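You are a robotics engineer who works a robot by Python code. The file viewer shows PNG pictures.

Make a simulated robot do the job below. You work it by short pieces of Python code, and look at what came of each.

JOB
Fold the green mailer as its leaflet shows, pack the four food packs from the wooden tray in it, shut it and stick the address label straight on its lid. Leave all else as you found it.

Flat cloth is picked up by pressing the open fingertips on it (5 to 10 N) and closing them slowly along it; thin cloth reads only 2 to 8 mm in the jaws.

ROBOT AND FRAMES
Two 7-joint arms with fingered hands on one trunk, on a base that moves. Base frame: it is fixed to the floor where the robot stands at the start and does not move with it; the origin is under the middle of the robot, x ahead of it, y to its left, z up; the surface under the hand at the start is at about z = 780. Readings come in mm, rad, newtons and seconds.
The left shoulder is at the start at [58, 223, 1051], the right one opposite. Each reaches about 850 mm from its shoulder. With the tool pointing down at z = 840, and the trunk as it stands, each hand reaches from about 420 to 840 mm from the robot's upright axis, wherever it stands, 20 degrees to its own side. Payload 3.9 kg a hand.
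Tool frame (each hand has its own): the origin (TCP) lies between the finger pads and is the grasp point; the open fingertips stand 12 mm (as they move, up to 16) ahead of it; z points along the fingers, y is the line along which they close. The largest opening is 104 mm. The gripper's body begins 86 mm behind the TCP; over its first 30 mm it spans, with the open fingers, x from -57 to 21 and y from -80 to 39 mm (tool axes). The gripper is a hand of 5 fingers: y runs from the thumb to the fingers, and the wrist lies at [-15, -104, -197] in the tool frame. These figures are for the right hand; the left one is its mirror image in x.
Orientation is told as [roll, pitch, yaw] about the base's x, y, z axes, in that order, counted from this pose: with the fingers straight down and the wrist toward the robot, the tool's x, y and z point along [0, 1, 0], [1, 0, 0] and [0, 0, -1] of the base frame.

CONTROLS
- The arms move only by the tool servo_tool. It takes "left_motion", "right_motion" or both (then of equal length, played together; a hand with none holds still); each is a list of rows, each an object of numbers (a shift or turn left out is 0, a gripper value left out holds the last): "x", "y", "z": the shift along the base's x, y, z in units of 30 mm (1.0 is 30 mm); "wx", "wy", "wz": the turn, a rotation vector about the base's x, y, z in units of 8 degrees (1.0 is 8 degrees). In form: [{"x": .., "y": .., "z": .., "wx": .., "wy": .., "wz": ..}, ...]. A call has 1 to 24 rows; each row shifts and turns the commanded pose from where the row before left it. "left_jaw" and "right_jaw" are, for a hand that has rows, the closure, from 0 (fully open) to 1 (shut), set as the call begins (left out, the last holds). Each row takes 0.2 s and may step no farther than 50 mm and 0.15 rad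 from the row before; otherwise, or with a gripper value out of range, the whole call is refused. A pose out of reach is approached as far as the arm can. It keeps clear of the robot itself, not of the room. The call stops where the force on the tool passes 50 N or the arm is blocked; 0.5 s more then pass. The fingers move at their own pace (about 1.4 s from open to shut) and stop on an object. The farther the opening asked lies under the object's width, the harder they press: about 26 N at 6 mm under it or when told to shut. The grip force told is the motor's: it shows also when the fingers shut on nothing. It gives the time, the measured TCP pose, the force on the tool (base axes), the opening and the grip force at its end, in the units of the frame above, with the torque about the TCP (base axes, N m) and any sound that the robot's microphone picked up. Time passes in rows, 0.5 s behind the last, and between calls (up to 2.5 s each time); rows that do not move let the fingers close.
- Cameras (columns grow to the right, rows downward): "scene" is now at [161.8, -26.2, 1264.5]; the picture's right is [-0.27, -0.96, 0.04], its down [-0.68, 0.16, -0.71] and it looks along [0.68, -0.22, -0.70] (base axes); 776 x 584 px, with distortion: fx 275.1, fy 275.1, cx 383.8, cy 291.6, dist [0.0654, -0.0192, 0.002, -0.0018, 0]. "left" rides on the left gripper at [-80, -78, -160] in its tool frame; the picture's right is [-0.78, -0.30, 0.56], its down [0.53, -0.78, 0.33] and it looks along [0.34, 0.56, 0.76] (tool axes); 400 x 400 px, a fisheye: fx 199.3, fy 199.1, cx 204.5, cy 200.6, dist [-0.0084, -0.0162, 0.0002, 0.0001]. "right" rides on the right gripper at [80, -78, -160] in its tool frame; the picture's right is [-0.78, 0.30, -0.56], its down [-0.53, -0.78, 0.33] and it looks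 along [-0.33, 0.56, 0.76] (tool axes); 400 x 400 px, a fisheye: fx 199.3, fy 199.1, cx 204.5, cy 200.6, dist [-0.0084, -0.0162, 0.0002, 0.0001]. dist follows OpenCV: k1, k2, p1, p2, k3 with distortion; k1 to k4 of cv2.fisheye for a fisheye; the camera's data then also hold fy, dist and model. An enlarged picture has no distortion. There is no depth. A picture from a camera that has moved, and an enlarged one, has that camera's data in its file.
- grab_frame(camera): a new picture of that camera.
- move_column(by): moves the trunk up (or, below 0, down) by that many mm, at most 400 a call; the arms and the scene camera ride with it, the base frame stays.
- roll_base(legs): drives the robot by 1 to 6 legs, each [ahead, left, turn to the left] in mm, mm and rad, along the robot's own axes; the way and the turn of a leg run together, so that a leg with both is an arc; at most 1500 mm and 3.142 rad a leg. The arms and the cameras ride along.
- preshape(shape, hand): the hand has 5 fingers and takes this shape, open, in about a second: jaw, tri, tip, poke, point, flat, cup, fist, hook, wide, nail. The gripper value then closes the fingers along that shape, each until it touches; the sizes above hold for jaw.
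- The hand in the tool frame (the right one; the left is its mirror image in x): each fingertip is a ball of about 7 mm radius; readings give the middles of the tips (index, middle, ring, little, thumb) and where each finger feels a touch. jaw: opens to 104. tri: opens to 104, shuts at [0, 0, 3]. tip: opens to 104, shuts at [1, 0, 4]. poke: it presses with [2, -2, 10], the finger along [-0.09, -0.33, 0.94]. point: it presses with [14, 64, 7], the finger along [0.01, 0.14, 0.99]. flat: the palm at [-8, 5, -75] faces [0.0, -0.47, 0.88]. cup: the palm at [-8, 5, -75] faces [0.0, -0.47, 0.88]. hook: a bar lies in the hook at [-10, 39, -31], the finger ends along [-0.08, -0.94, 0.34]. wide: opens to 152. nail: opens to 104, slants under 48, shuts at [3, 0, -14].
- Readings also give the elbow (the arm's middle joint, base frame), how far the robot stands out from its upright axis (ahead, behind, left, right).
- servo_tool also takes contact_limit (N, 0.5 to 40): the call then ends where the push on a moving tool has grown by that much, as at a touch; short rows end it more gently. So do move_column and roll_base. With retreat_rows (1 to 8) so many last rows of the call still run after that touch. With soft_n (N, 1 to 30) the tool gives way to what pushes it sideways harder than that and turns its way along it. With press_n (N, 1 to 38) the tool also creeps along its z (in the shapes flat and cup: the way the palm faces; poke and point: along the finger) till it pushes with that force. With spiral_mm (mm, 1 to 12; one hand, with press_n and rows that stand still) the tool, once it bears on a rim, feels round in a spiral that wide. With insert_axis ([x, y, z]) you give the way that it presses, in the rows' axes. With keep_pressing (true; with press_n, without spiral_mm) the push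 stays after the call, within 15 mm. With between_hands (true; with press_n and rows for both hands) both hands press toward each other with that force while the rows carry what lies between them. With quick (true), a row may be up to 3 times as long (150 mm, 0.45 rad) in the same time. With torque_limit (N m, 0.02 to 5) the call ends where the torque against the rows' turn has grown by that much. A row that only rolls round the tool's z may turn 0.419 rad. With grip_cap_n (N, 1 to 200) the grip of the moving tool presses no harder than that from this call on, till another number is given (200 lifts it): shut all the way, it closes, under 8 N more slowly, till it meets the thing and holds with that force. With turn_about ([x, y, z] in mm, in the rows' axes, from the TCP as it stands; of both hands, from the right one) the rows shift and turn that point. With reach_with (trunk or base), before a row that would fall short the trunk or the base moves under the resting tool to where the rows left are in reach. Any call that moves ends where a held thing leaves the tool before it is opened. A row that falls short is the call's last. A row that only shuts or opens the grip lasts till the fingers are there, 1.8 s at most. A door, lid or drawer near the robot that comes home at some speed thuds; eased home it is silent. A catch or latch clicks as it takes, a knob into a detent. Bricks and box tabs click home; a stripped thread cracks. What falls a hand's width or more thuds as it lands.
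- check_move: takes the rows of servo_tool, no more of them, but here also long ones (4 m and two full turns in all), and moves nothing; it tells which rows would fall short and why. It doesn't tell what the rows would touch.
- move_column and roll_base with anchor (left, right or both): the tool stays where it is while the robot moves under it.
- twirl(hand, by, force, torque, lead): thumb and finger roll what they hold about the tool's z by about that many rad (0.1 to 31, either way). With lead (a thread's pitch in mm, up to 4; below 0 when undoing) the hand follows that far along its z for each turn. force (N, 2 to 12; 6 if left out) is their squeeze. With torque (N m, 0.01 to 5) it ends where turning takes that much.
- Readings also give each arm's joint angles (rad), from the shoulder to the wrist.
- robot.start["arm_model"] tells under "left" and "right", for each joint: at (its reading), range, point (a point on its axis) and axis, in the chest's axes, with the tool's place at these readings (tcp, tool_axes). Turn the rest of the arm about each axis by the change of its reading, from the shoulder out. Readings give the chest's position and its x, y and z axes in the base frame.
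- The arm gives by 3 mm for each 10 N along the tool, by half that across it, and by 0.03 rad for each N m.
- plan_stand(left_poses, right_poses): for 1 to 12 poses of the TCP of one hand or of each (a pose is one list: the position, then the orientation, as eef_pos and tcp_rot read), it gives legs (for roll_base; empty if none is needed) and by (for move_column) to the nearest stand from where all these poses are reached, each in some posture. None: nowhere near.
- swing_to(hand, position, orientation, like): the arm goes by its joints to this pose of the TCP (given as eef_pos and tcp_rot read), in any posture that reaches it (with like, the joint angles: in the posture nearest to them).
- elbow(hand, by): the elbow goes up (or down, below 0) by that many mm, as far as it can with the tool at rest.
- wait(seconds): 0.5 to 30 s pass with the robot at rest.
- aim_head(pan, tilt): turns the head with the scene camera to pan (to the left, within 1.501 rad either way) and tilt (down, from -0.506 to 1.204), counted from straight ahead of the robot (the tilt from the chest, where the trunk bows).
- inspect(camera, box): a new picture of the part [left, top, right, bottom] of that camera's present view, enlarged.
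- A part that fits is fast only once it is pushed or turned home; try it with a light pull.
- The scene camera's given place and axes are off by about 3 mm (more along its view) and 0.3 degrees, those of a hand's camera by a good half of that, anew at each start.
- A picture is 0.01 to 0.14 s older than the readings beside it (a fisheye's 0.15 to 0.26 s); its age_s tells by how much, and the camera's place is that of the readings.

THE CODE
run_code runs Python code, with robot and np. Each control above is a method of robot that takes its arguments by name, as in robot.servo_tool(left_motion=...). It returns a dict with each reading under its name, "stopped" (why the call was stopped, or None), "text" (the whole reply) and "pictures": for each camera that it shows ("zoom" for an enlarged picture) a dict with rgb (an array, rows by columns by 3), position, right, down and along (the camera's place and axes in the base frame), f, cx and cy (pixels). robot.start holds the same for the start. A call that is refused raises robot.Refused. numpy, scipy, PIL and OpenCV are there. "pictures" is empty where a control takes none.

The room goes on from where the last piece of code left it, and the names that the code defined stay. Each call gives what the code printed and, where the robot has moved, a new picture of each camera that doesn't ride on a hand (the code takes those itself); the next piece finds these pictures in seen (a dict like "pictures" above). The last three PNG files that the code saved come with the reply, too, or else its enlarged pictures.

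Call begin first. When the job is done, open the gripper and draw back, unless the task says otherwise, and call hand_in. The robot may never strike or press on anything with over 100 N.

Request:
begin()

```text
The code runs in /workdir/runs/start0.
time_s: 0.0
left_eef_pos: [504.2, 1.5, 1017.0]
left_tcp_rot: [0.0, 0.002, -0.002]
left_wrist_force: [-0.7, 0.1, -0.4]
left_ft_torque: [0.01, 0.01, -0.01]
left_width: 103.5
left_finger_force: 0.0
left_shape: jaw
left_fingertips: [[-5.8, 57.5, 2.8], [11.1, 59.4, 4.1], [27.7, 60.5, 0.8], [42.4, 56.6, -19.5], [-0.4, -58.9, 2.3]]
left_joint angles: [1.936, 0.305, -1.269, 1.772, 1.175, -1.796, 1.356]
left_elbow: [367.4, 304.2, 1120.3]
right_eef_pos: [428.5, -335.7, 1043.4]
right_tcp_rot: [-0.001, 0.0, 0.0]
right_wrist_force: [0.2, -1.1, 1.1]
right_ft_torque: [-0.03, 0.02, 0.02]
right_width: 103.6
right_finger_force: 0.0
right_shape: jaw
right_fingertips: [[5.6, 57.5, 2.6], [-11.1, 60.0, 4.5], [-27.3, 58.7, 0.1], [-42.2, 56.8, -19.1], [-0.1, -58.9, 1.7]]
right_joint angles: [1.433, 1.161, -0.454, 2.098, -1.768, 1.908, -2.436]
right_elbow: [194.8, -521.0, 1027.7]
trunk travel left (down, up): [-175.0, 216.0]
robot x, y, heading: [2.7, -0.0, -0.002]
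stands out: [580.0, 424.0, 366.0, 600.0]
chest position: [20.2, -1.2, 1056.1]
chest axes: [[0.9857, 0.0003, -0.1683], [0.0, 1.0, 0.0016], [0.1683, -0.0015, 0.9857]]
head pan, tilt: [-0.279, 0.613]
at 0 s; pictures: scene
```

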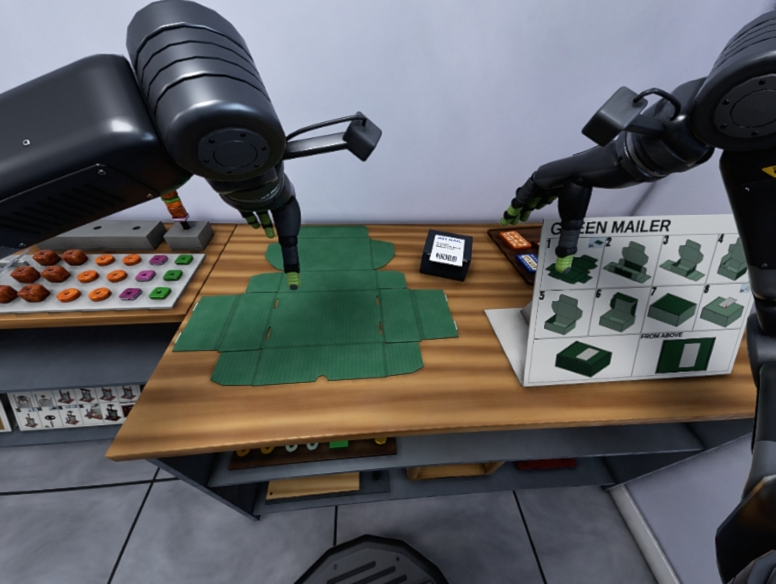

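```python
print(robot.start.keys())
print(robot.start['arm_model'])
r=robot.inspect(camera='scene', box=[510,200,776,400])
r=robot.inspect(camera='scene', box=[160,210,480,400])
r=robot.inspect(camera='scene', box=[400,200,560,310])
print(r['text'])
```

```text
dict_keys(['stopped', 'text', 'time_s', 'left_eef_pos', 'left_tcp_rot', 'left_wrist_force', 'left_ft_torque', 'left_width', 'left_finger_force', 'left_shape', 'left_fingertips', 'left_joint angles', 'left_elbow', 'right_eef_pos', 'right_tcp_rot', 'right_wrist_force', 'right_ft_torque', 'right_width', 'right_finger_force', 'right_shape', 'right_fingertips', 'right_joint angles', 'right_elbow', 'trunk travel left (down, up)', 'robot x, y, heading', 'stands out', 'chest position', 'chest axes', 'head pan, tilt', 'pictures', 'arm_model'])
{'left': {'at': [1.93557, 0.30578, -1.26903, 1.77168, 1.17408, -1.79525, 1.35612], 'range': [[-1.15192, 2.96706], [-0.40143, 2.56563], [-2.56563, 2.56563], [0.03491, 2.51327], [-2.86234, 2.86234], [-2.00713, 2.00713], [-3.00197, 3.00197]], 'point': [[38.1, 155.2, 0.2], [38.1, 224.7, 0.0], [125.6, 254.3, 33.6], [333.0, 305.2, 119.5], [349.2, 215.4, 157.3], [345.2, 19.7, 220.3], [385.3, 19.6, 182.6]], 'axis': [[-0.0003, -1.0, 0.0015], [-0.3584, 0.0015, 0.9336], [-0.8903, -0.3013, -0.3413], [0.4257, -0.2848, -0.8589], [0.0193, 0.9518, -0.3061], [-0.6699, -0.2149, -0.7107], [-0.7279, 0.0014, 0.6857]], 'slides': [False, False, False, False, False, False, False], 'tcp': [481.5, 4.3, 43.5], 'tool_axes': [[-0.0003, 1.0, -0.0024], [0.9857, 0.0007, 0.1687], [0.1687, -0.0023, -0.9857]]}, 'right': {'at': [1.43222, 1.16117, -0.45309, 2.09754, -1.76715, 1.90834, -2.437], 'range': [[-1.15192, 2.96706], [-0.40143, 2.56563], [-2.56563, 2.56563], [0.03491, 2.51327], [-2.86234, 2.86234], [-2.00713, 2.00713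], [-3.00197, 3.00197]], 'point': [[38.0, -151.9, 0.6], [38.0, -221.4, 0.7], [76.7, -311.6, -4.5], [177.5, -518.5, 0.1], [213.9, -473.3, 80.1], [265.7, -347.2, 234.1], [305.8, -347.4, 196.4]], 'axis': [[-0.0003, -1.0, 0.0015], [-0.1364, -0.0015, -0.9907], [0.3942, -0.9175, -0.0529], [-0.7574, -0.357, 0.5467], [0.2517, 0.6129, 0.749], [-0.4431, 0.761, -0.4739], [0.7285, -0.0025, -0.6851]], 'slides': [False, False, False, False, False, False, False], 'tcp': [402.1, -332.8, 57.4], 'tool_axes': [[0.0009, 1.0, -0.0027], [0.9855, -0.0004, 0.1695], [0.1695, -0.0028, -0.9855]]}}
4.95 times; it has an f, cx and cy of its own
at 0 s; pictures: 002_zoom.png, 003_zoom.png, 004_zoom.png
```

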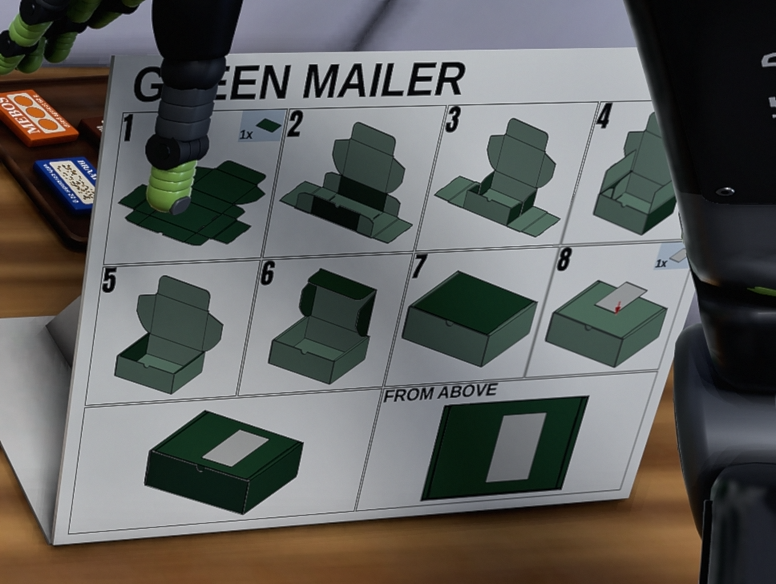

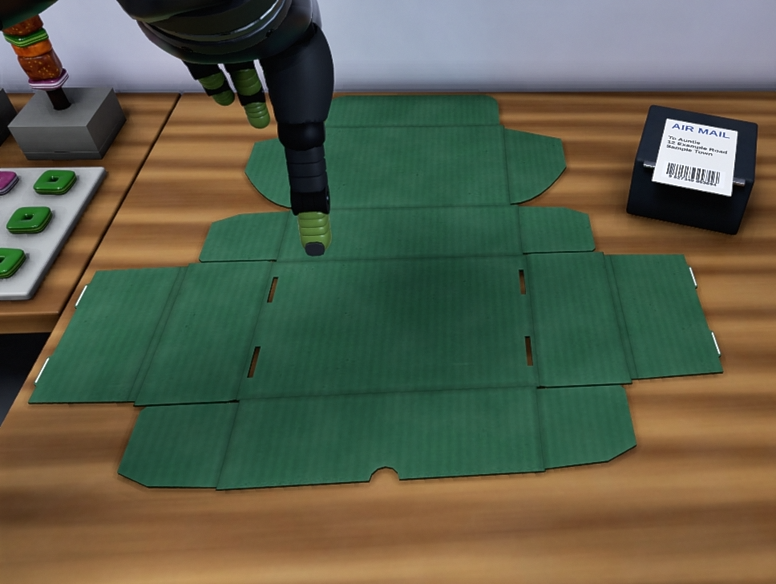

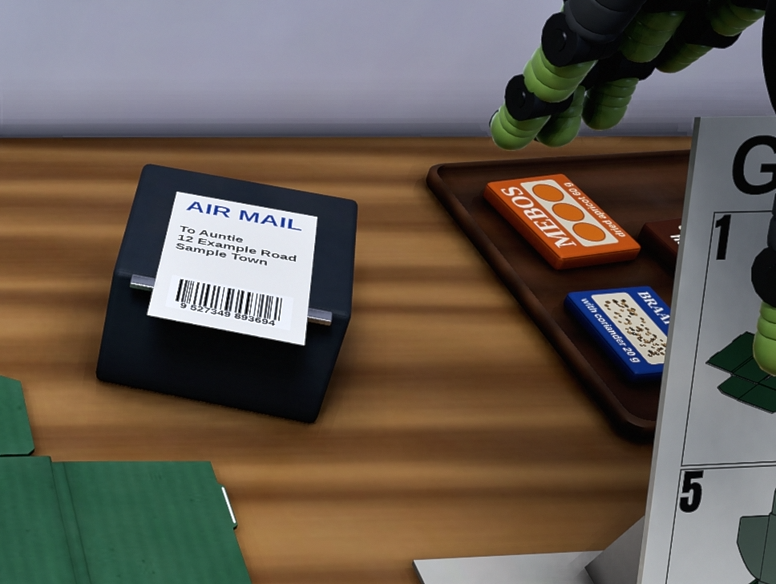

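```python
from PIL import Image
import cv2, os
from scipy.spatial.transform import Rotation as Rot
def save(img,name):
    Image.fromarray(np.asarray(img).astype(np.uint8)).save(name)
a=robot.grab_frame(camera='left'); b=robot.grab_frame(camera='right')
print(a['text']); 
for k,v in a['pictures']['left'].items():
    if k!='rgb': print(k,v)
save(cv2.resize(np.hstack([a['pictures']['left']['rgb'],b['pictures']['right']['rgb']]),None,fx=2,fy=2,interpolation=cv2.INTER_CUBIC),'hands.png')
for k,v in robot.start['pictures']['scene'].items():
    if k!='rgb': print(k,v)
print(os.listdir('.'))
```

```text
taken
position [ 427.   -77.9 1176.8]
right [-0.2962 -0.776  -0.5569]
down [-0.7774  0.5346 -0.3313]
along [ 0.5548  0.3349 -0.7616]
f 199.3
cx 204.5
cy 200.6
fy 199.1
dist [-0.0084 -0.0162  0.0002  0.0001]
model fisheye
age_s 0.188
position [ 161.8  -26.2 1264.5]
right [-0.2712 -0.9615  0.0448]
down [-0.6824  0.1592 -0.7134]
along [ 0.6788 -0.224  -0.6993]
f 275.1
cx 383.8
cy 291.6
fy 275.1
dist [ 0.0654 -0.0192  0.002  -0.0018  0.    ]
model radial
age_s 0.043
['now.json', '.link', '.new', '.mark', '.shown', 'hands.png', 'printed.txt', 'pics']
at 0 s; pictures: hands.png
```

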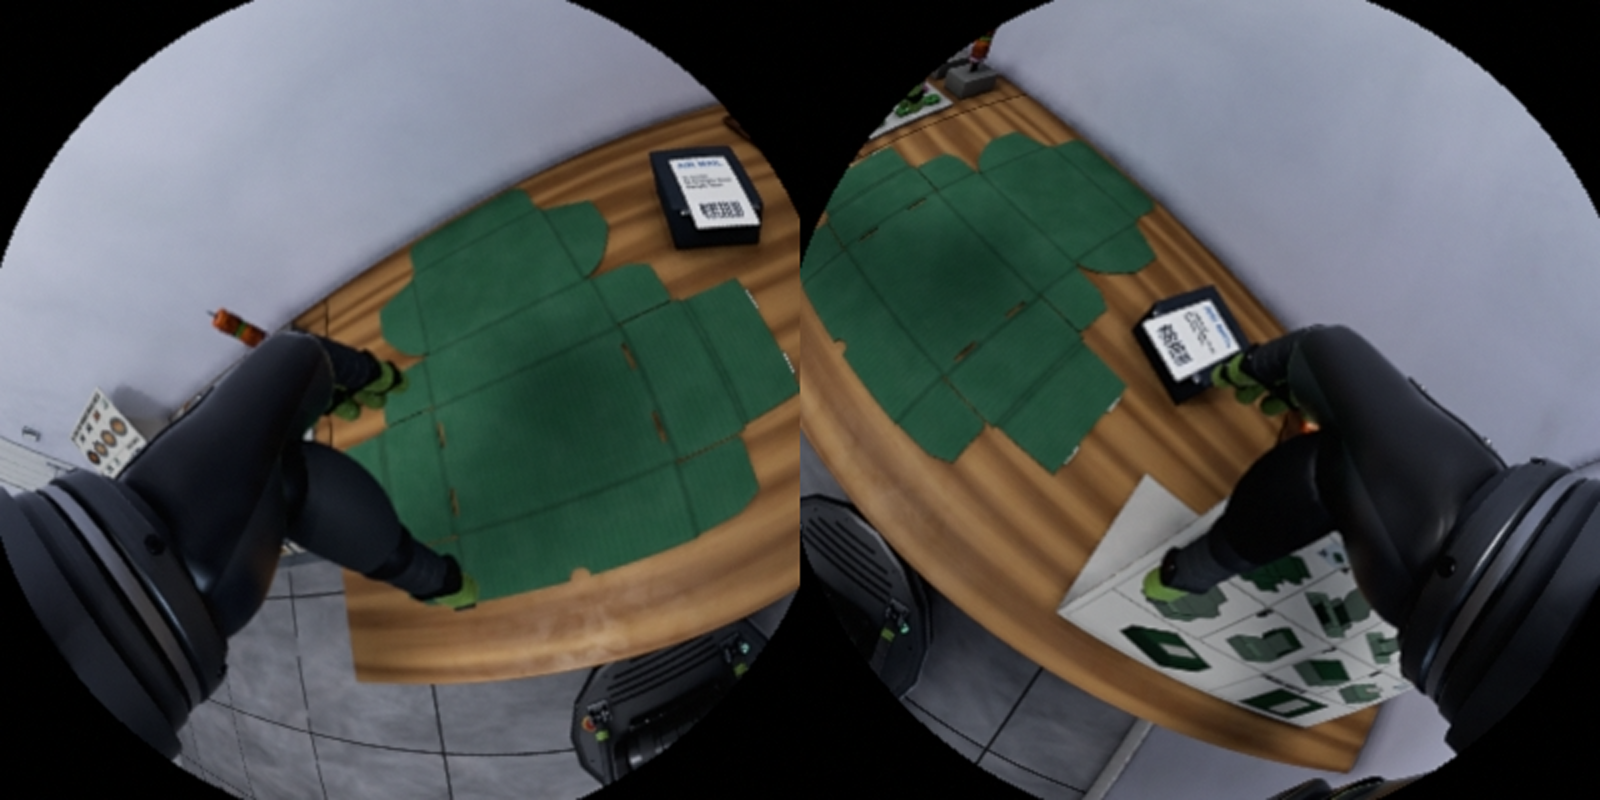

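```python
lib = r'''
import numpy as np, cv2
from PIL import Image
from scipy.spatial.transform import Rotation as Rot
R0=np.array([[0,1,0],[1,0,0],[0,0,-1.]]).T
A=lambda *a: np.array(a,float)
def rpy2R(rpy): return Rot.from_euler('xyz',rpy).as_matrix()@R0
def R2rpy(R): return Rot.from_matrix(R@R0.T).as_euler('xyz')
def Rx(d): return Rot.from_euler('x',d,degrees=True).as_matrix()
def Ry(d): return Rot.from_euler('y',d,degrees=True).as_matrix()
def Rz(d): return Rot.from_euler('z',d,degrees=True).as_matrix()
def unit(v): v=np.array(v,float); return v/np.linalg.norm(v)
def save(img,name): Image.fromarray(np.clip(np.asarray(img),0,255).astype(np.uint8)).save(name)
def camM(p): return np.array([p['right'],p['down'],p['along']],float)
def proj(p,P):
    P=np.atleast_2d(np.array(P,float)); c=(P-np.array(p['position']))@camM(p).T
    f=p['f']; fy=p.get('fy',f); m=p.get('model'); d=p.get('dist')
    if m=='fisheye':
        r=np.hypot(c[:,0],c[:,1])+1e-12; th=np.arctan2(r,c[:,2])
        td=th*(1+d[0]*th**2+d[1]*th**4+d[2]*th**6+d[3]*th**8)
        x=td*c[:,0]/r; y=td*c[:,1]/r
    else:
        z=np.maximum(c[:,2],1e-6); x=c[:,0]/z; y=c[:,1]/z
        if d is not None and m=='radial':
            r2=np.minimum(x*x+y*y,4.5); k=1+d[0]*r2+d[1]*r2**2+d[4]*r2**3
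            x,y=x*k+2*d[2]*x*y+d[3]*(r2+2*x*x), y*k+d[2]*(r2+2*y*y)+2*d[3]*x*y
    return np.stack([f*x+p['cx'],fy*y+p['cy']],1)
def ray(p,uv):
    f=p['f']; fy=p.get('fy',f); m=p.get('model'); d=p.get('dist')
    x=(uv[0]-p['cx'])/f; y=(uv[1]-p['cy'])/fy
    if m=='fisheye':
        td=np.hypot(x,y)+1e-12; th=td
        for i in range(30): th=td/(1+d[0]*th**2+d[1]*th**4+d[2]*th**6+d[3]*th**8)
        c=np.array([np.sin(th)*x/td,np.sin(th)*y/td,np.cos(th)])
    else:
        if d is not None and m=='radial':
            x0,y0=x,y
            for i in range(30):
                r2=x*x+y*y; k=1+d[0]*r2+d[1]*r2**2+d[4]*r2**3
                x,y=(x0-2*d[2]*x*y-d[3]*(r2+2*x*x))/k,(y0-d[2]*(r2+2*y*y)-2*d[3]*x*y)/k
        c=np.array([x,y,1.])
    return unit(np.linalg.solve(camM(p),c))
def onz(p,uv,z):
    d=ray(p,uv); o=np.array(p['position'],float); return o+d*(z-o[2])/d[2]
def onplane(p,uv,p0,n):
    d=ray(p,uv); o=np.array(p['position'],float); n=np.array(n,float); return o+d*((np.array(p0)-o)@n)/(d@n)
def tri(*obs):
    M=np.zeros((3,3)); b=np.zeros(3)
    for p,uv in obs:
        d=ray(p,uv); o=np.array(p['position'],float); Q=np.eye(3)-np.outer(d,d); M+=Q; b+=Q@o
    X=np.linalg.solve(M,b)
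    err=[float(np.linalg.norm(np.cross(ray(p,uv),X-np.array(p['position'])))) for p,uv in obs]
    return X.round(1),np.round(err,1)
def ortho(p,x0,x1,y0,y1,z,s=2,grid=50):
    xs=np.arange(x1,x0,-1/s); ys=np.arange(y1,y0,-1/s)
    X,Y=np.meshgrid(xs,ys,indexing='ij')
    uv=proj(p,np.stack([X.ravel(),Y.ravel(),np.full(X.size,z)],1)).reshape(X.shape+(2,)).astype(np.float32)
    im=cv2.remap(np.ascontiguousarray(p['rgb']),uv[...,0],uv[...,1],cv2.INTER_CUBIC)
    if grid:
        ov=im.copy()
        for x in np.arange(np.ceil(x0/grid)*grid,x1,grid):
            r=int(round((x1-x)*s)); cv2.line(ov,(0,r),(im.shape[1],r),(255,255,0),1)
        for y in np.arange(np.ceil(y0/grid)*grid,y1,grid):
            c=int(round((y1-y)*s)); cv2.line(ov,(c,0),(c,im.shape[0]),(255,255,0),1)
        im=cv2.addWeighted(im,0.7,ov,0.3,0)
        for x in np.arange(np.ceil(x0/grid)*grid,x1,grid):
            r=int(round((x1-x)*s)); cv2.putText(im,str(int(x)),(2,r-2),0,0.4,(255,255,255),1)
        for y in np.arange(np.ceil(y0/grid)*grid,y1,grid):
            c=int(round((y1-y)*s)); cv2.putText(im,str(int(y)),(c+2,12),0,0.4,(255,255,255),1)
    return im
'''
open('/workdir/lib1.py','w').write(lib) if os.access('/workdir',os.W_OK) else None
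exec(lib)
np.set_printoptions(precision=2,suppress=True,linewidth=160)
S=dict(robot.start)
def upd(r):
    for k,v in r.items():
        if k not in('pictures',): S[k]=v
    return r
def pos(h): return np.array(S[h+'_eef_pos'],float)
def rot(h): return rpy2R(S[h+'_tcp_rot'])
def st(h=None):
    for hh in ([h] if h else ['left','right']):
        print(hh,'pos',pos(hh),'rpy',np.degrees(S[hh+'_tcp_rot']).round(1),'F',S[hh+'_wrist_force'],'w',S[hh+'_width'],'ff',S[hh+'_finger_force'],S[hh+'_shape'])
def mkrows(p0,Ra,wps,step=30,astep=7.0):
    rows=[]; 
    for (p1,Rb) in wps:
        p1=np.array(p1,float); Rb=Ra if Rb is None else Rb
        rv=Rot.from_matrix(Rb@Ra.T).as_rotvec(degrees=True); d=p1-p0
        n=max(1,int(np.ceil(max(np.linalg.norm(d)/step,np.linalg.norm(rv)/astep)-1e-9)))
        for i in range(n):
            rows.append(dict(x=d[0]/n/30,y=d[1]/n/30,z=d[2]/n/30,wx=rv[0]/n/8,wy=rv[1]/n/8,wz=rv[2]/n/8))
        p0,Ra=p1,Rb
    return [{k:float(v) for k,v in r.items()} for r in rows]
r=upd(robot.servo_tool(right_motion=mkrows(pos('right'),rot('right'),[(pos('right')+A(0,0,120),None)])))
print(r['text'])
print(r['pictures'].keys())
```

```text
time_s: 2.1
left_eef_pos: [504.6, 1.7, 1016.9]
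left_tcp_rot: [0.002, 0.002, -0.002]
left_wrist_force: [-0.7, 1.0, -0.6]
left_ft_torque: [0.02, -0.03, 0.0]
left_width: 103.5
left_finger_force: 0.0
left_shape: jaw
left_fingertips: [[-5.8, 57.5, 2.8], [11.1, 59.4, 4.1], [27.7, 60.5, 0.8], [42.4, 56.6, -19.5], [-0.4, -58.9, 2.3]]
left_joint angles: [1.929, 0.305, -1.269, 1.77, 1.169, -1.794, 1.354]
left_elbow: [368.7, 304.1, 1117.5]
right_eef_pos: [429.3, -333.0, 1165.3]
right_tcp_rot: [0.001, 0.001, 0.0]
right_wrist_force: [-0.5, -0.1, 0.3]
right_ft_torque: [-0.04, 0.02, 0.0]
right_width: 103.6
right_finger_force: 0.1
right_shape: jaw
right_fingertips: [[5.6, 57.5, 2.6], [-11.1, 60.0, 4.5], [-27.3, 58.7, 0.1], [-42.2, 56.8, -19.1], [-0.1, -58.9, 1.7]]
right_joint angles: [2.079, 1.054, -0.878, 1.785, -1.634, 2.018, -2.475]
right_elbow: [219.4, -500.0, 1124.4]
right joints allow a turn about the tool's z of: [1.222, -0.524]
trunk travel left (down, up): [-175.0, 216.0]
robot x, y, heading: [2.7, -0.0, -0.002]
stands out: [580.0, 423.0, 366.0, 579.0]
chest position: [19.3, -0.5, 1058.6]
chest axes: [[0.9861, 0.0003, -0.1659], [0.0, 1.0, 0.0015], [0.1659, -0.0015, 0.9861]]
head pan, tilt: [-0.279, 0.613]
dict_keys([])
at 2 s; pictures: scene
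```

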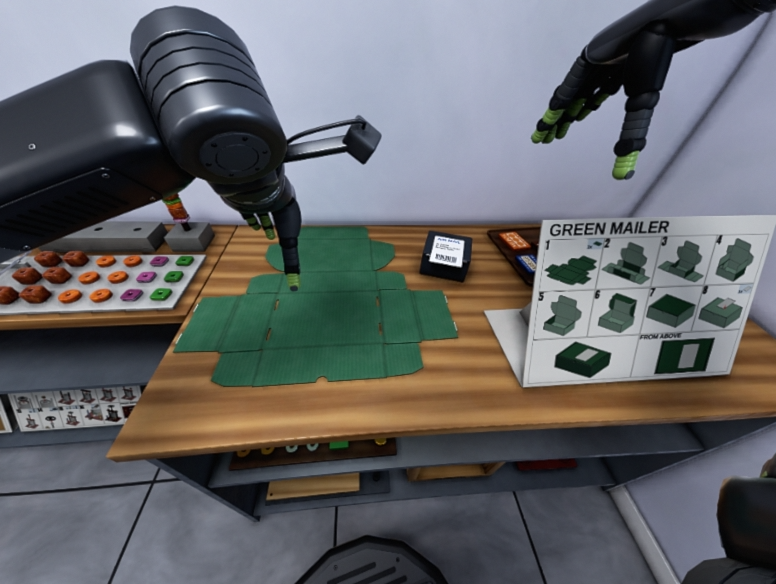

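```python
r=robot.inspect(camera='scene', box=[535,228,665,298])
r=robot.inspect(camera='scene', box=[645,228,775,298])
r=robot.inspect(camera='scene', box=[525,280,655,345])
print(r['text'])
```

```text
6.35 times; it has an f, cx and cy of its own
at 2 s; pictures: 009_zoom.png, 010_zoom.png, 011_zoom.png
```

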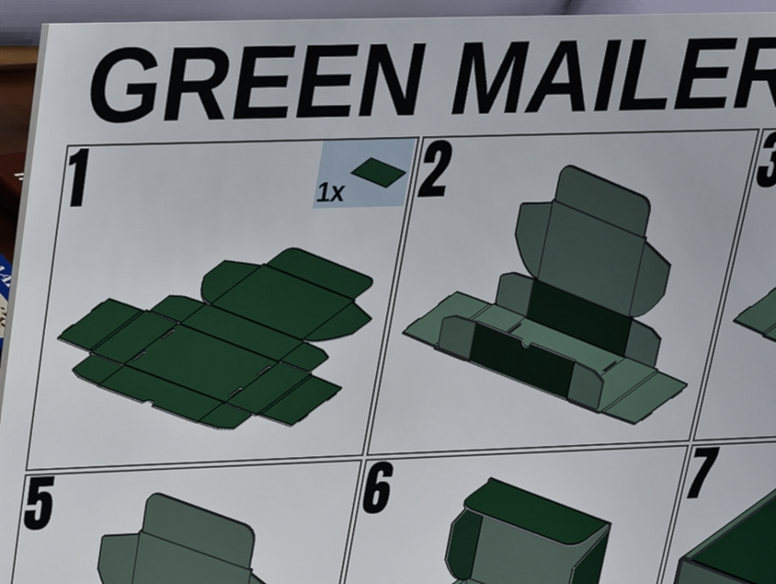

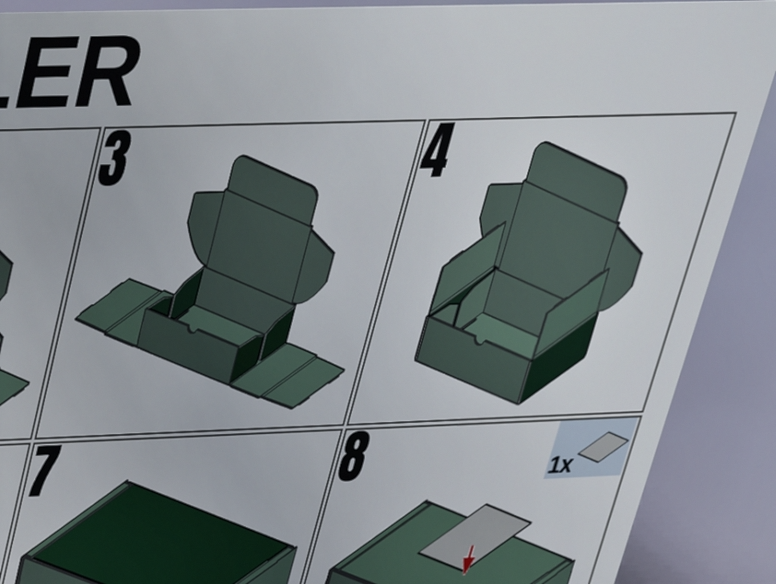

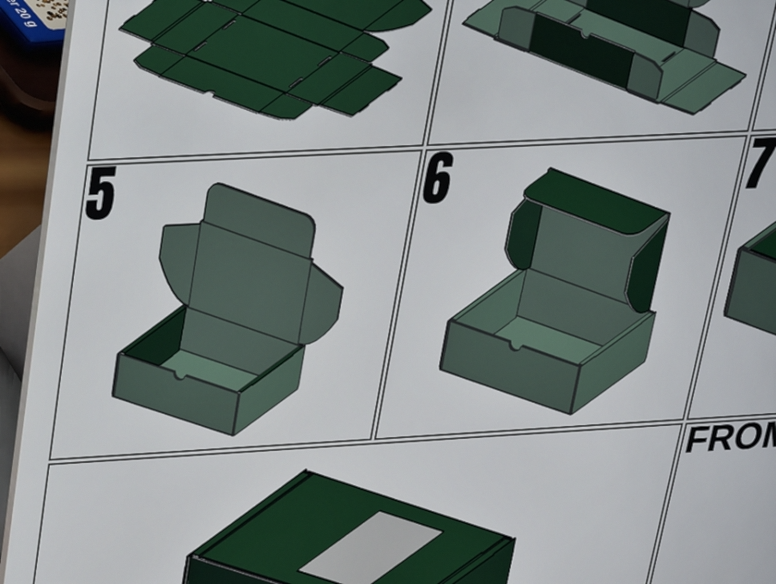

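```python
r=robot.inspect(camera='scene', box=[635,275,765,345])
r=robot.inspect(camera='scene', box=[525,325,655,390])
r=robot.inspect(camera='scene', box=[625,320,755,390])
print(r['text'])
```

```text
6.39 times; it has an f, cx and cy of its own
at 2 s; pictures: 012_zoom.png, 013_zoom.png, 014_zoom.png
```

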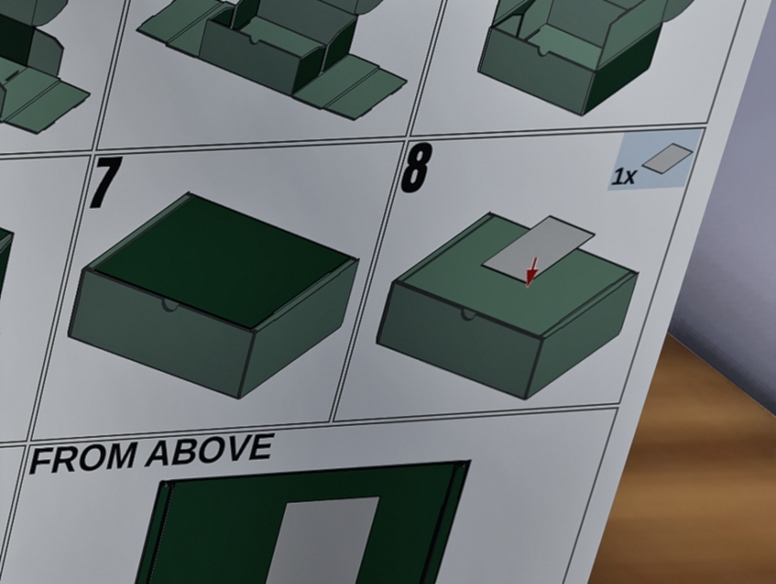

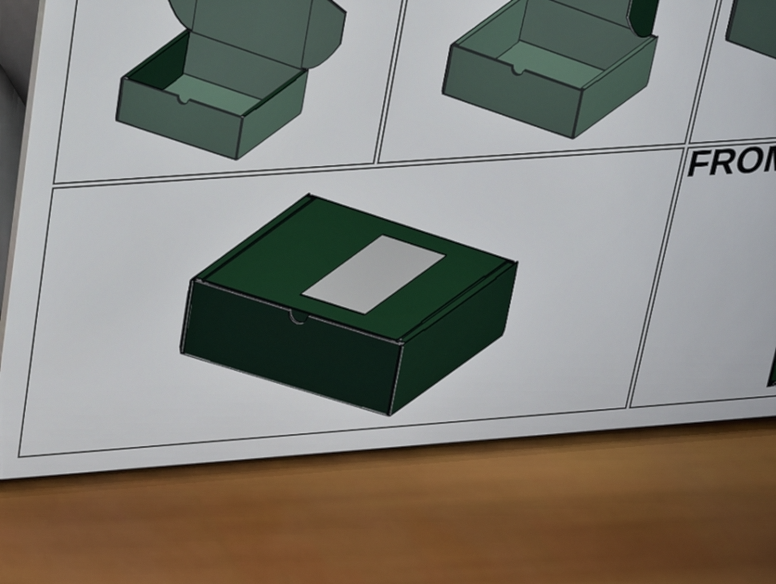

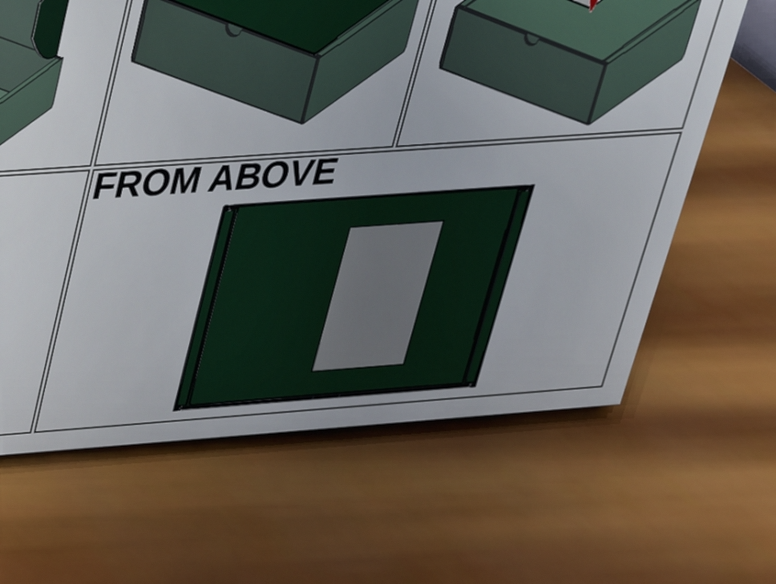

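```python
def mv(h,wps,jaw=None,step=30,astep=7.0,hold=0,quiet=False,**kw):
    rows=mkrows(pos(h),rot(h),wps,step,astep)+[dict(x=0.)]*hold
    r=None
    for i in range(0,len(rows),24):
        a={h+'_motion':rows[i:i+24]}
        if jaw is not None: a[h+'_jaw']=float(jaw)
        r=upd(robot.servo_tool(**a,**kw))
        if r['stopped']: print('STOPPED:',r['stopped']); break
    extra(r)
    if not quiet: st(h)
    return r
KNOWN=set(robot.start.keys())
def extra(r):
    for l in r['text'].split('\n'):
        k=l.split(':')[0]
        if k not in KNOWN and 'joints allow' not in k: print('   >',l)
def shot(cam='scene'):
    return robot.grab_frame(camera=cam)['pictures'][cam]
def zoom(box,cam='scene'):
    return robot.inspect(camera=cam,box=[int(b) for b in box])['pictures']['zoom']
mv('left',[(A(480,230,1100),None)])
r=upd(robot.aim_head(pan=-0.05,tilt=0.65))
sc=shot()
save(ortho(sc,350,1000,-400,400,781,s=1.5),'top.png')
```

```text
left pos [ 478.7  231.7 1102.4] rpy [0.1 0.1 0. ] F [1.0, -0.4, -0.4] w 103.5 ff 0.1 jaw
at 6 s; pictures: scene, top.png
```

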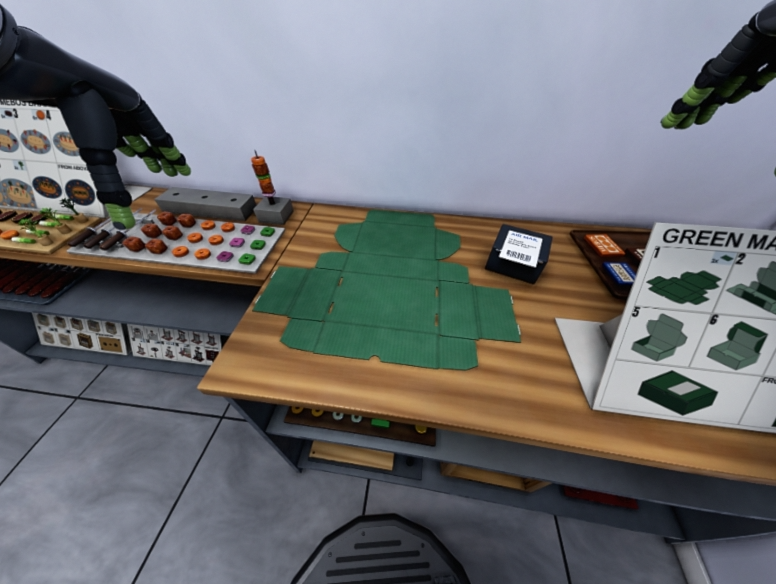

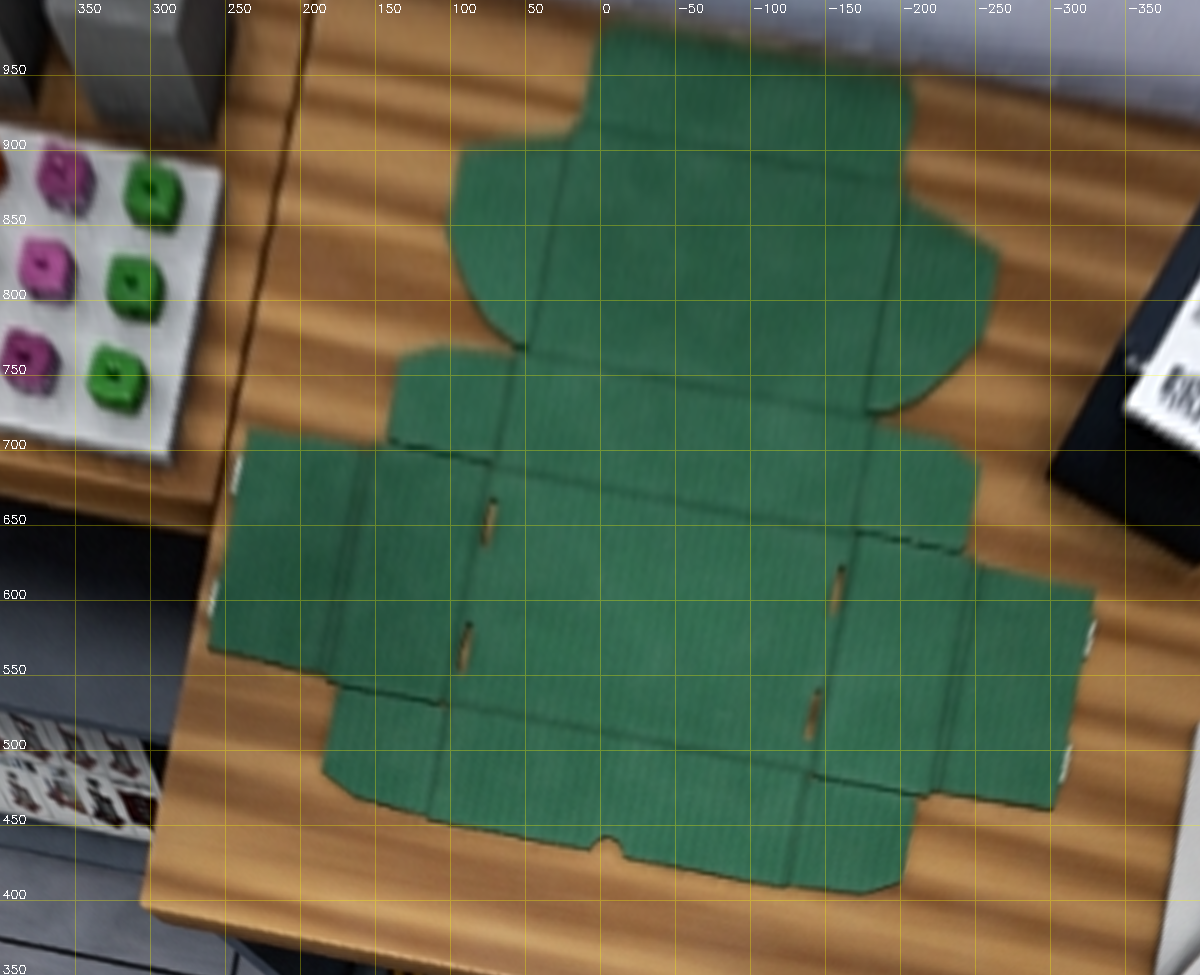

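```python
z1=zoom([245,200,530,400])
z2=zoom([245,250,375,370])
z3=zoom([400,260,530,380])
os.makedirs('keep',exist_ok=True)
save(ortho(z1,380,1000,-350,300,781,s=2,grid=0),'top.png')
save(z2['rgb'],'z2.png'); save(z3['rgb'],'z3.png')
```

```text
at 6 s; pictures: top.png, z2.png, z3.png
```

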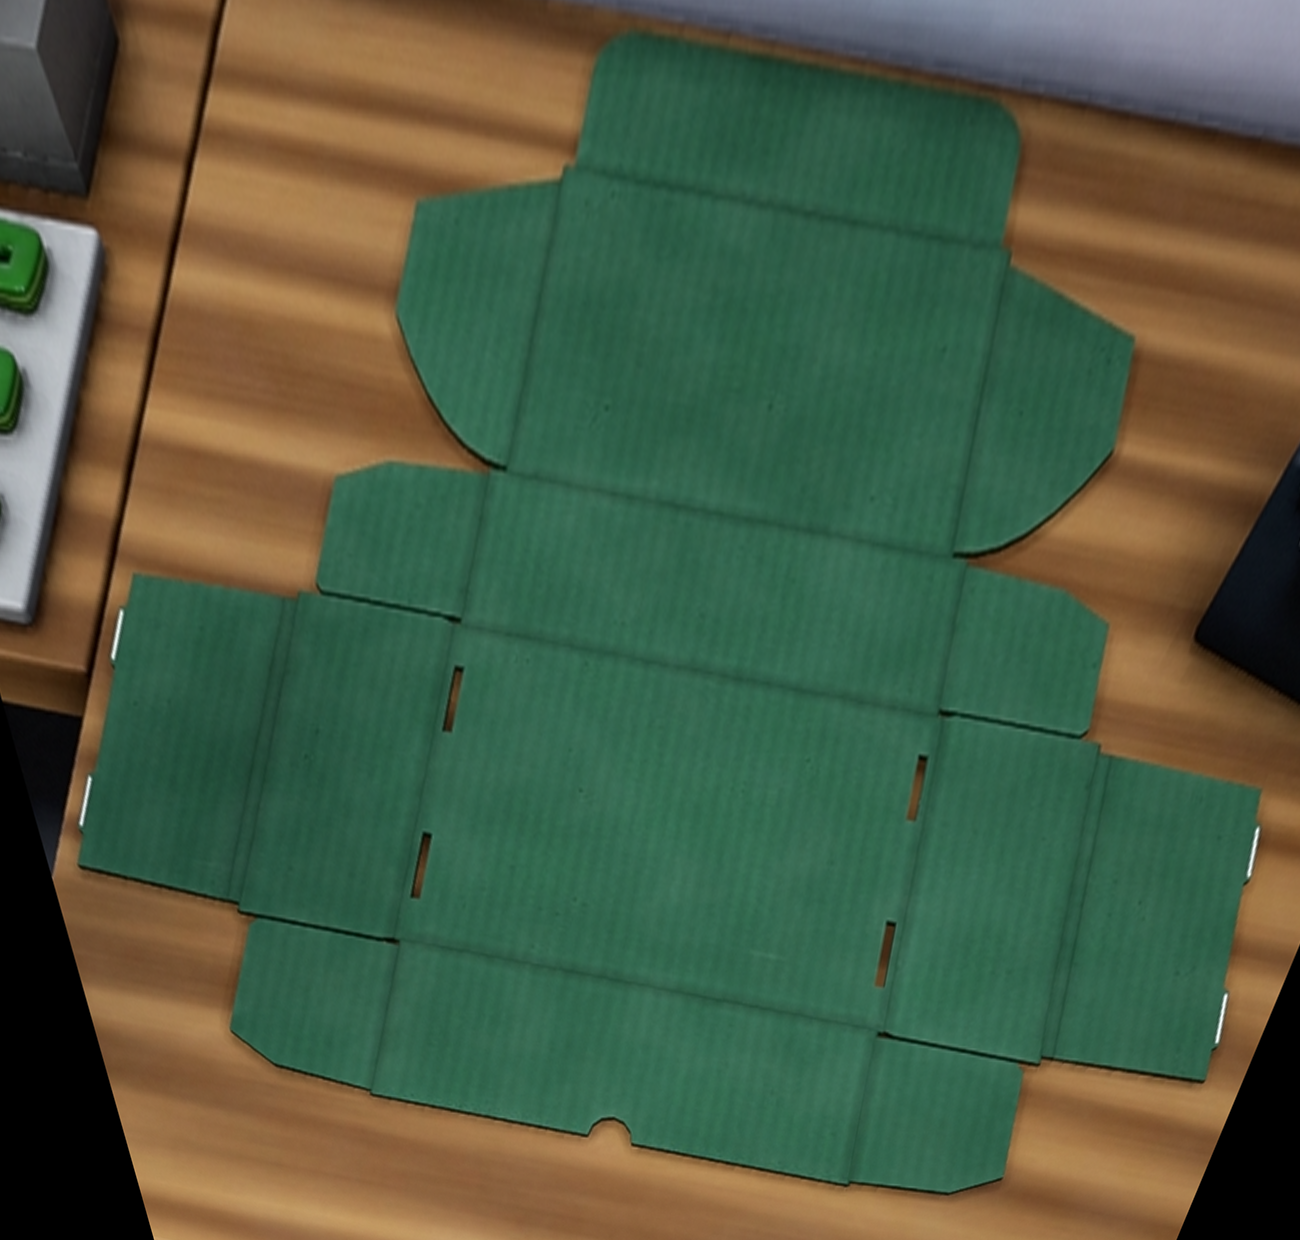

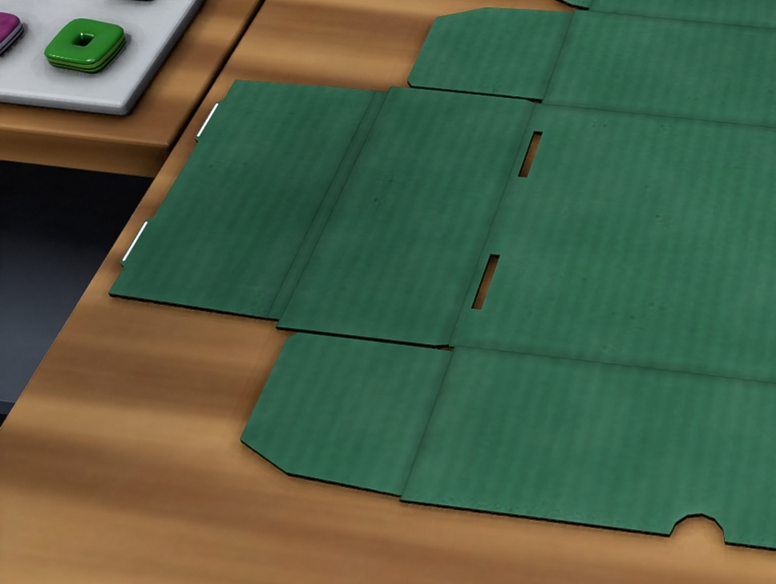

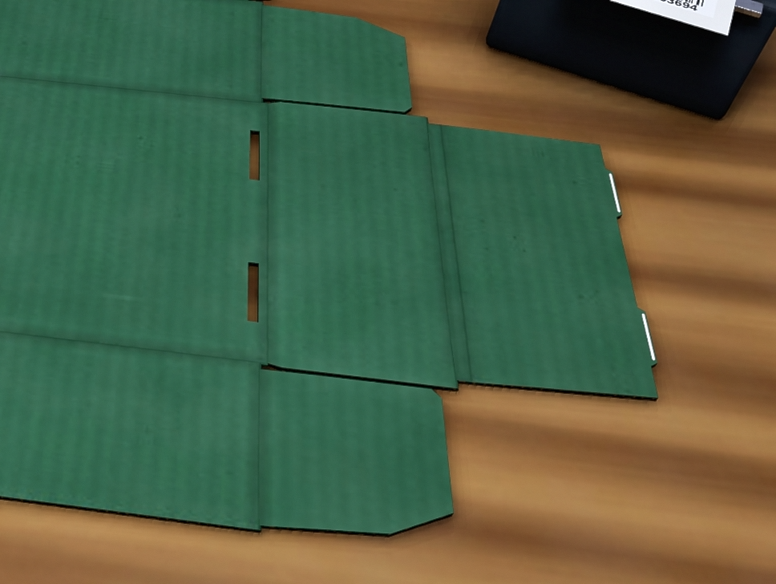

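```python
sc0=sc
for name,uv in dict(leafTL=(655,223),leafBL=(594,409),leafFootFar=(556,318)).items(): print(name,onz(sc,uv,780))
mv('right',[(A(620,-430,1165),None)])
b=shot('right')
save(cv2.resize(b['rgb'],None,fx=2,fy=2,interpolation=cv2.INTER_CUBIC),'r.png')
r=upd(robot.preshape(shape='nail',hand='left')); print(S['left_fingertips'],S['left_width'])
```

```text
leafTL [ 862.17 -865.62  780.  ]
leafBL [ 327.86 -371.94  780.  ]
leafFootFar [ 518.22 -402.41  780.  ]
   > right hand out of reach, approached as far as the arm can: row 8 (row 8: joint 7 at its end (1 is at the shoulder); short by 23.0 mm and 0.0 rad)
right pos [ 599.1 -419.9 1164.4] rpy [-0.1  0.1  0. ] F [-0.6, 0.4, -0.2] w 103.8 ff 0.0 jaw
[[0.0, 58.1, 2.1], [9.1, -3.7, -42.1], [24.3, -7.4, -51.5], [36.5, -8.9, -55.2], [-0.4, -58.9, 2.3]] 97.6
at 9 s; pictures: scene, r.png
```

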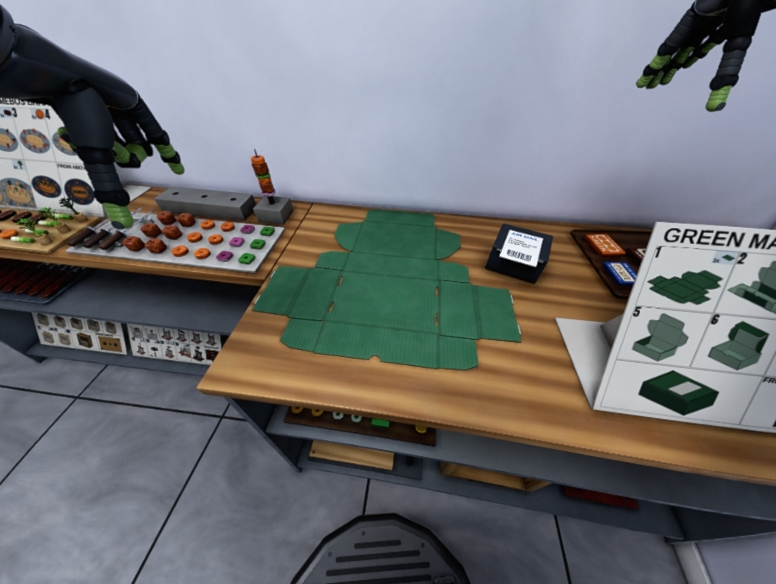

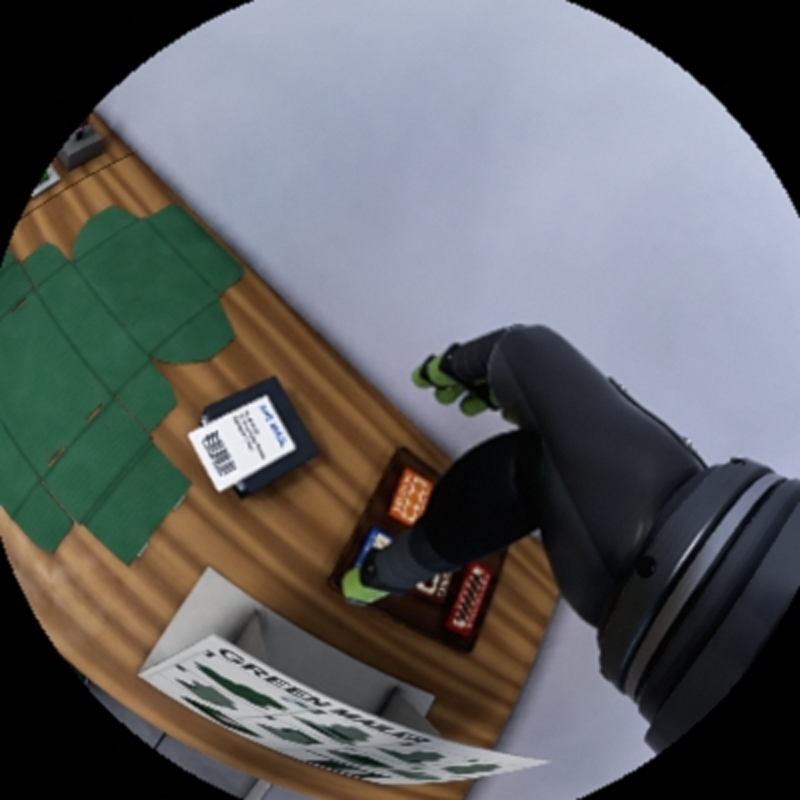

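```python
pB=b
mv('right',[(A(600,-480,1165),Rz(-45)@R0)])
b=shot('right')
save(cv2.resize(b['rgb'],None,fx=2,fy=2,interpolation=cv2.INTER_CUBIC),'r.png')
uv=proj(b,[720,-620,790])[0]; print(uv)
zt=zoom([uv[0]-70,uv[1]-70,uv[0]+70,uv[1]+70],'right'); save(zt['rgb'],'zt.png')
save(ortho(zt,500,900,-850,-400,790,s=2),'top.png')
print(S['right_joint angles'])
```

```text
right pos [ 599.4 -480.1 1165.2] rpy [  0.1   0.1 -45.3] F [0.4, 0.5, 0.3] w 103.8 ff 0.1 jaw
[154.93 208.55]
[2.361, 0.763, -1.588, 0.888, -1.984, 1.728, -2.398]
at 14 s; pictures: scene, r.png, zt.png, top.png
```

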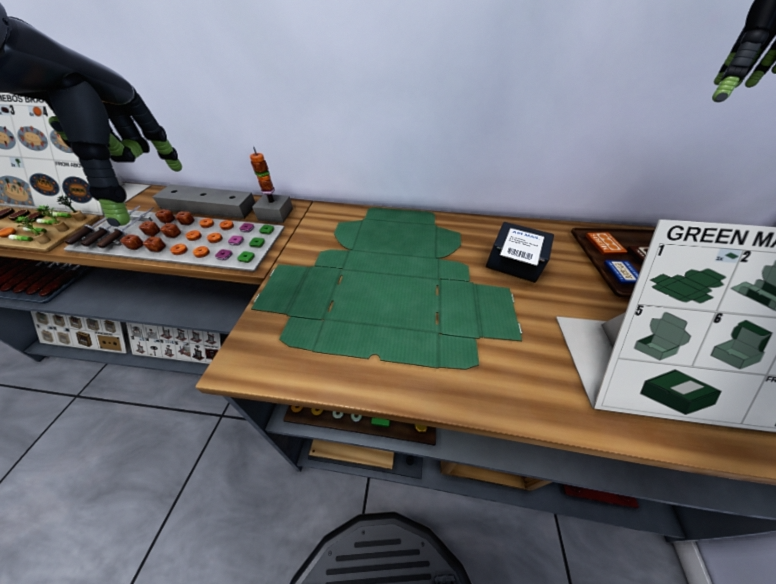

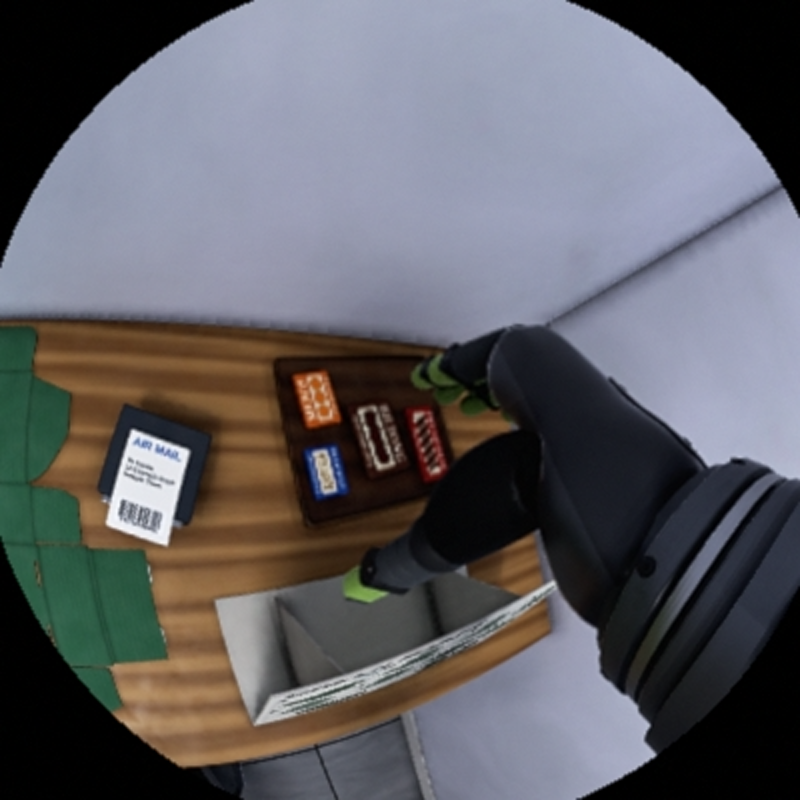

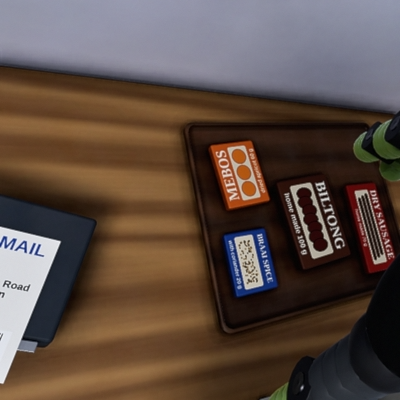

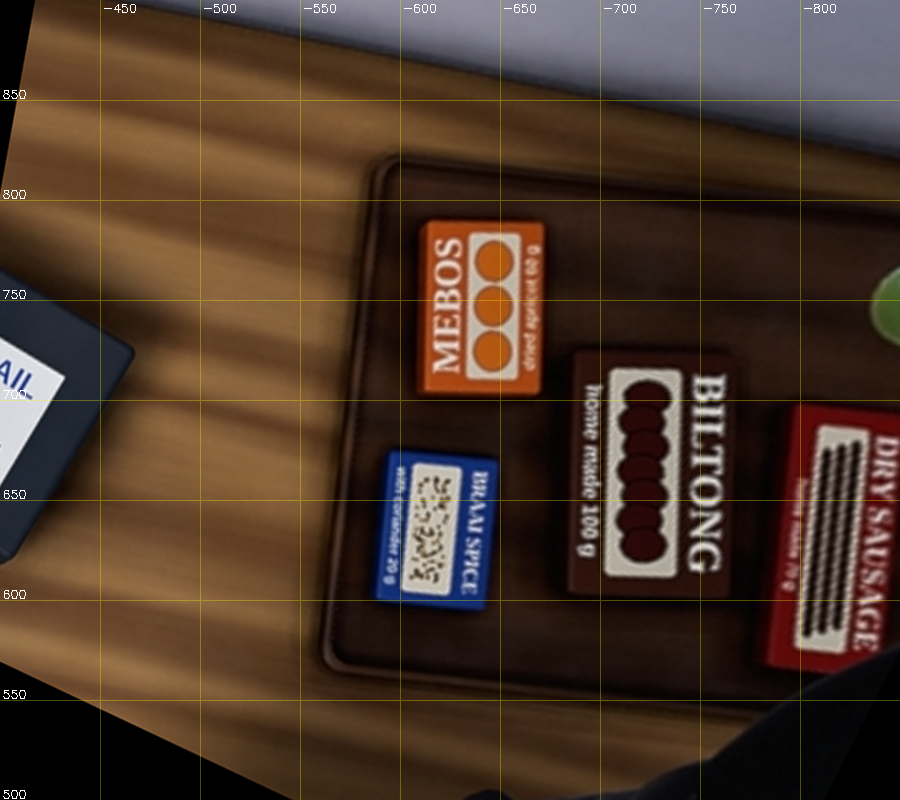

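```python
mv('right',[(A(450,-330,1150),Rz(-20)@R0)])
mv('left',[(A(500,60,1030),Rz(-70)@R0)])
def jaw(h,v,n=6,**kw):
    r=upd(robot.servo_tool(**{h+'_motion':[dict(x=0.)]*n,h+'_jaw':float(v)},**kw)); extra(r)
    if r['stopped']: print('STOPPED',r['stopped'])
    return r
ims=[]
for v in [0.4,0.6,0.8,1.0]:
    jaw('left',v,n=4)
    print(v,S['left_width'],S['left_fingertips'][0],S['left_fingertips'][4],S['left_finger_force'])
    sc=shot(); uv=proj(sc,pos('left')+A(0,0,25))[0]
    z=zoom([uv[0]-65,uv[1]-50,uv[0]+65,uv[1]+50]); ims.append(z['rgb'])
save(np.vstack([np.hstack(ims[:2]),np.hstack(ims[2:])]),'nail.png')
```

```text
right pos [ 450.5 -331.4 1151.2] rpy [ -0.1  -0.2 -19.6] F [0.0, 0.5, -0.5] w 103.8 ff 0.1 jaw
left pos [ 499.    59.5 1027. ] rpy [ -0.2   0.1 -69.7] F [-0.5, 0.2, -0.7] w 97.6 ff 0.1 nail
   > left_mean force: [-0.05, -0.27, 0.12]
   > right_mean force: [0.16, 0.18, 0.21]
0.4 62.4 [0.2, 38.1, -1.8] [0.3, -38.9, -3.7] 0.2
   > left_mean force: [0.02, -0.32, 0.02]
   > right_mean force: [0.08, -0.04, 0.07]
0.6 41.7 [-0.6, 28.4, -13.7] [-0.9, -28.6, -14.0] 0.0
   > left_mean force: [-0.02, -0.23, 0.15]
   > right_mean force: [0.04, -0.04, 0.25]
0.8 21.1 [-1.4, 18.3, -13.6] [-3.3, -17.6, -16.1] 0.0
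   > left_mean force: [0.11, -0.01, -0.12]
   > right_mean force: [0.01, 0.05, -0.22]
1.0 0.0 [-5.4, 3.1, -14.1] [-1.8, -5.7, -15.6] 26.1
at 30 s; pictures: scene, nail.png
```

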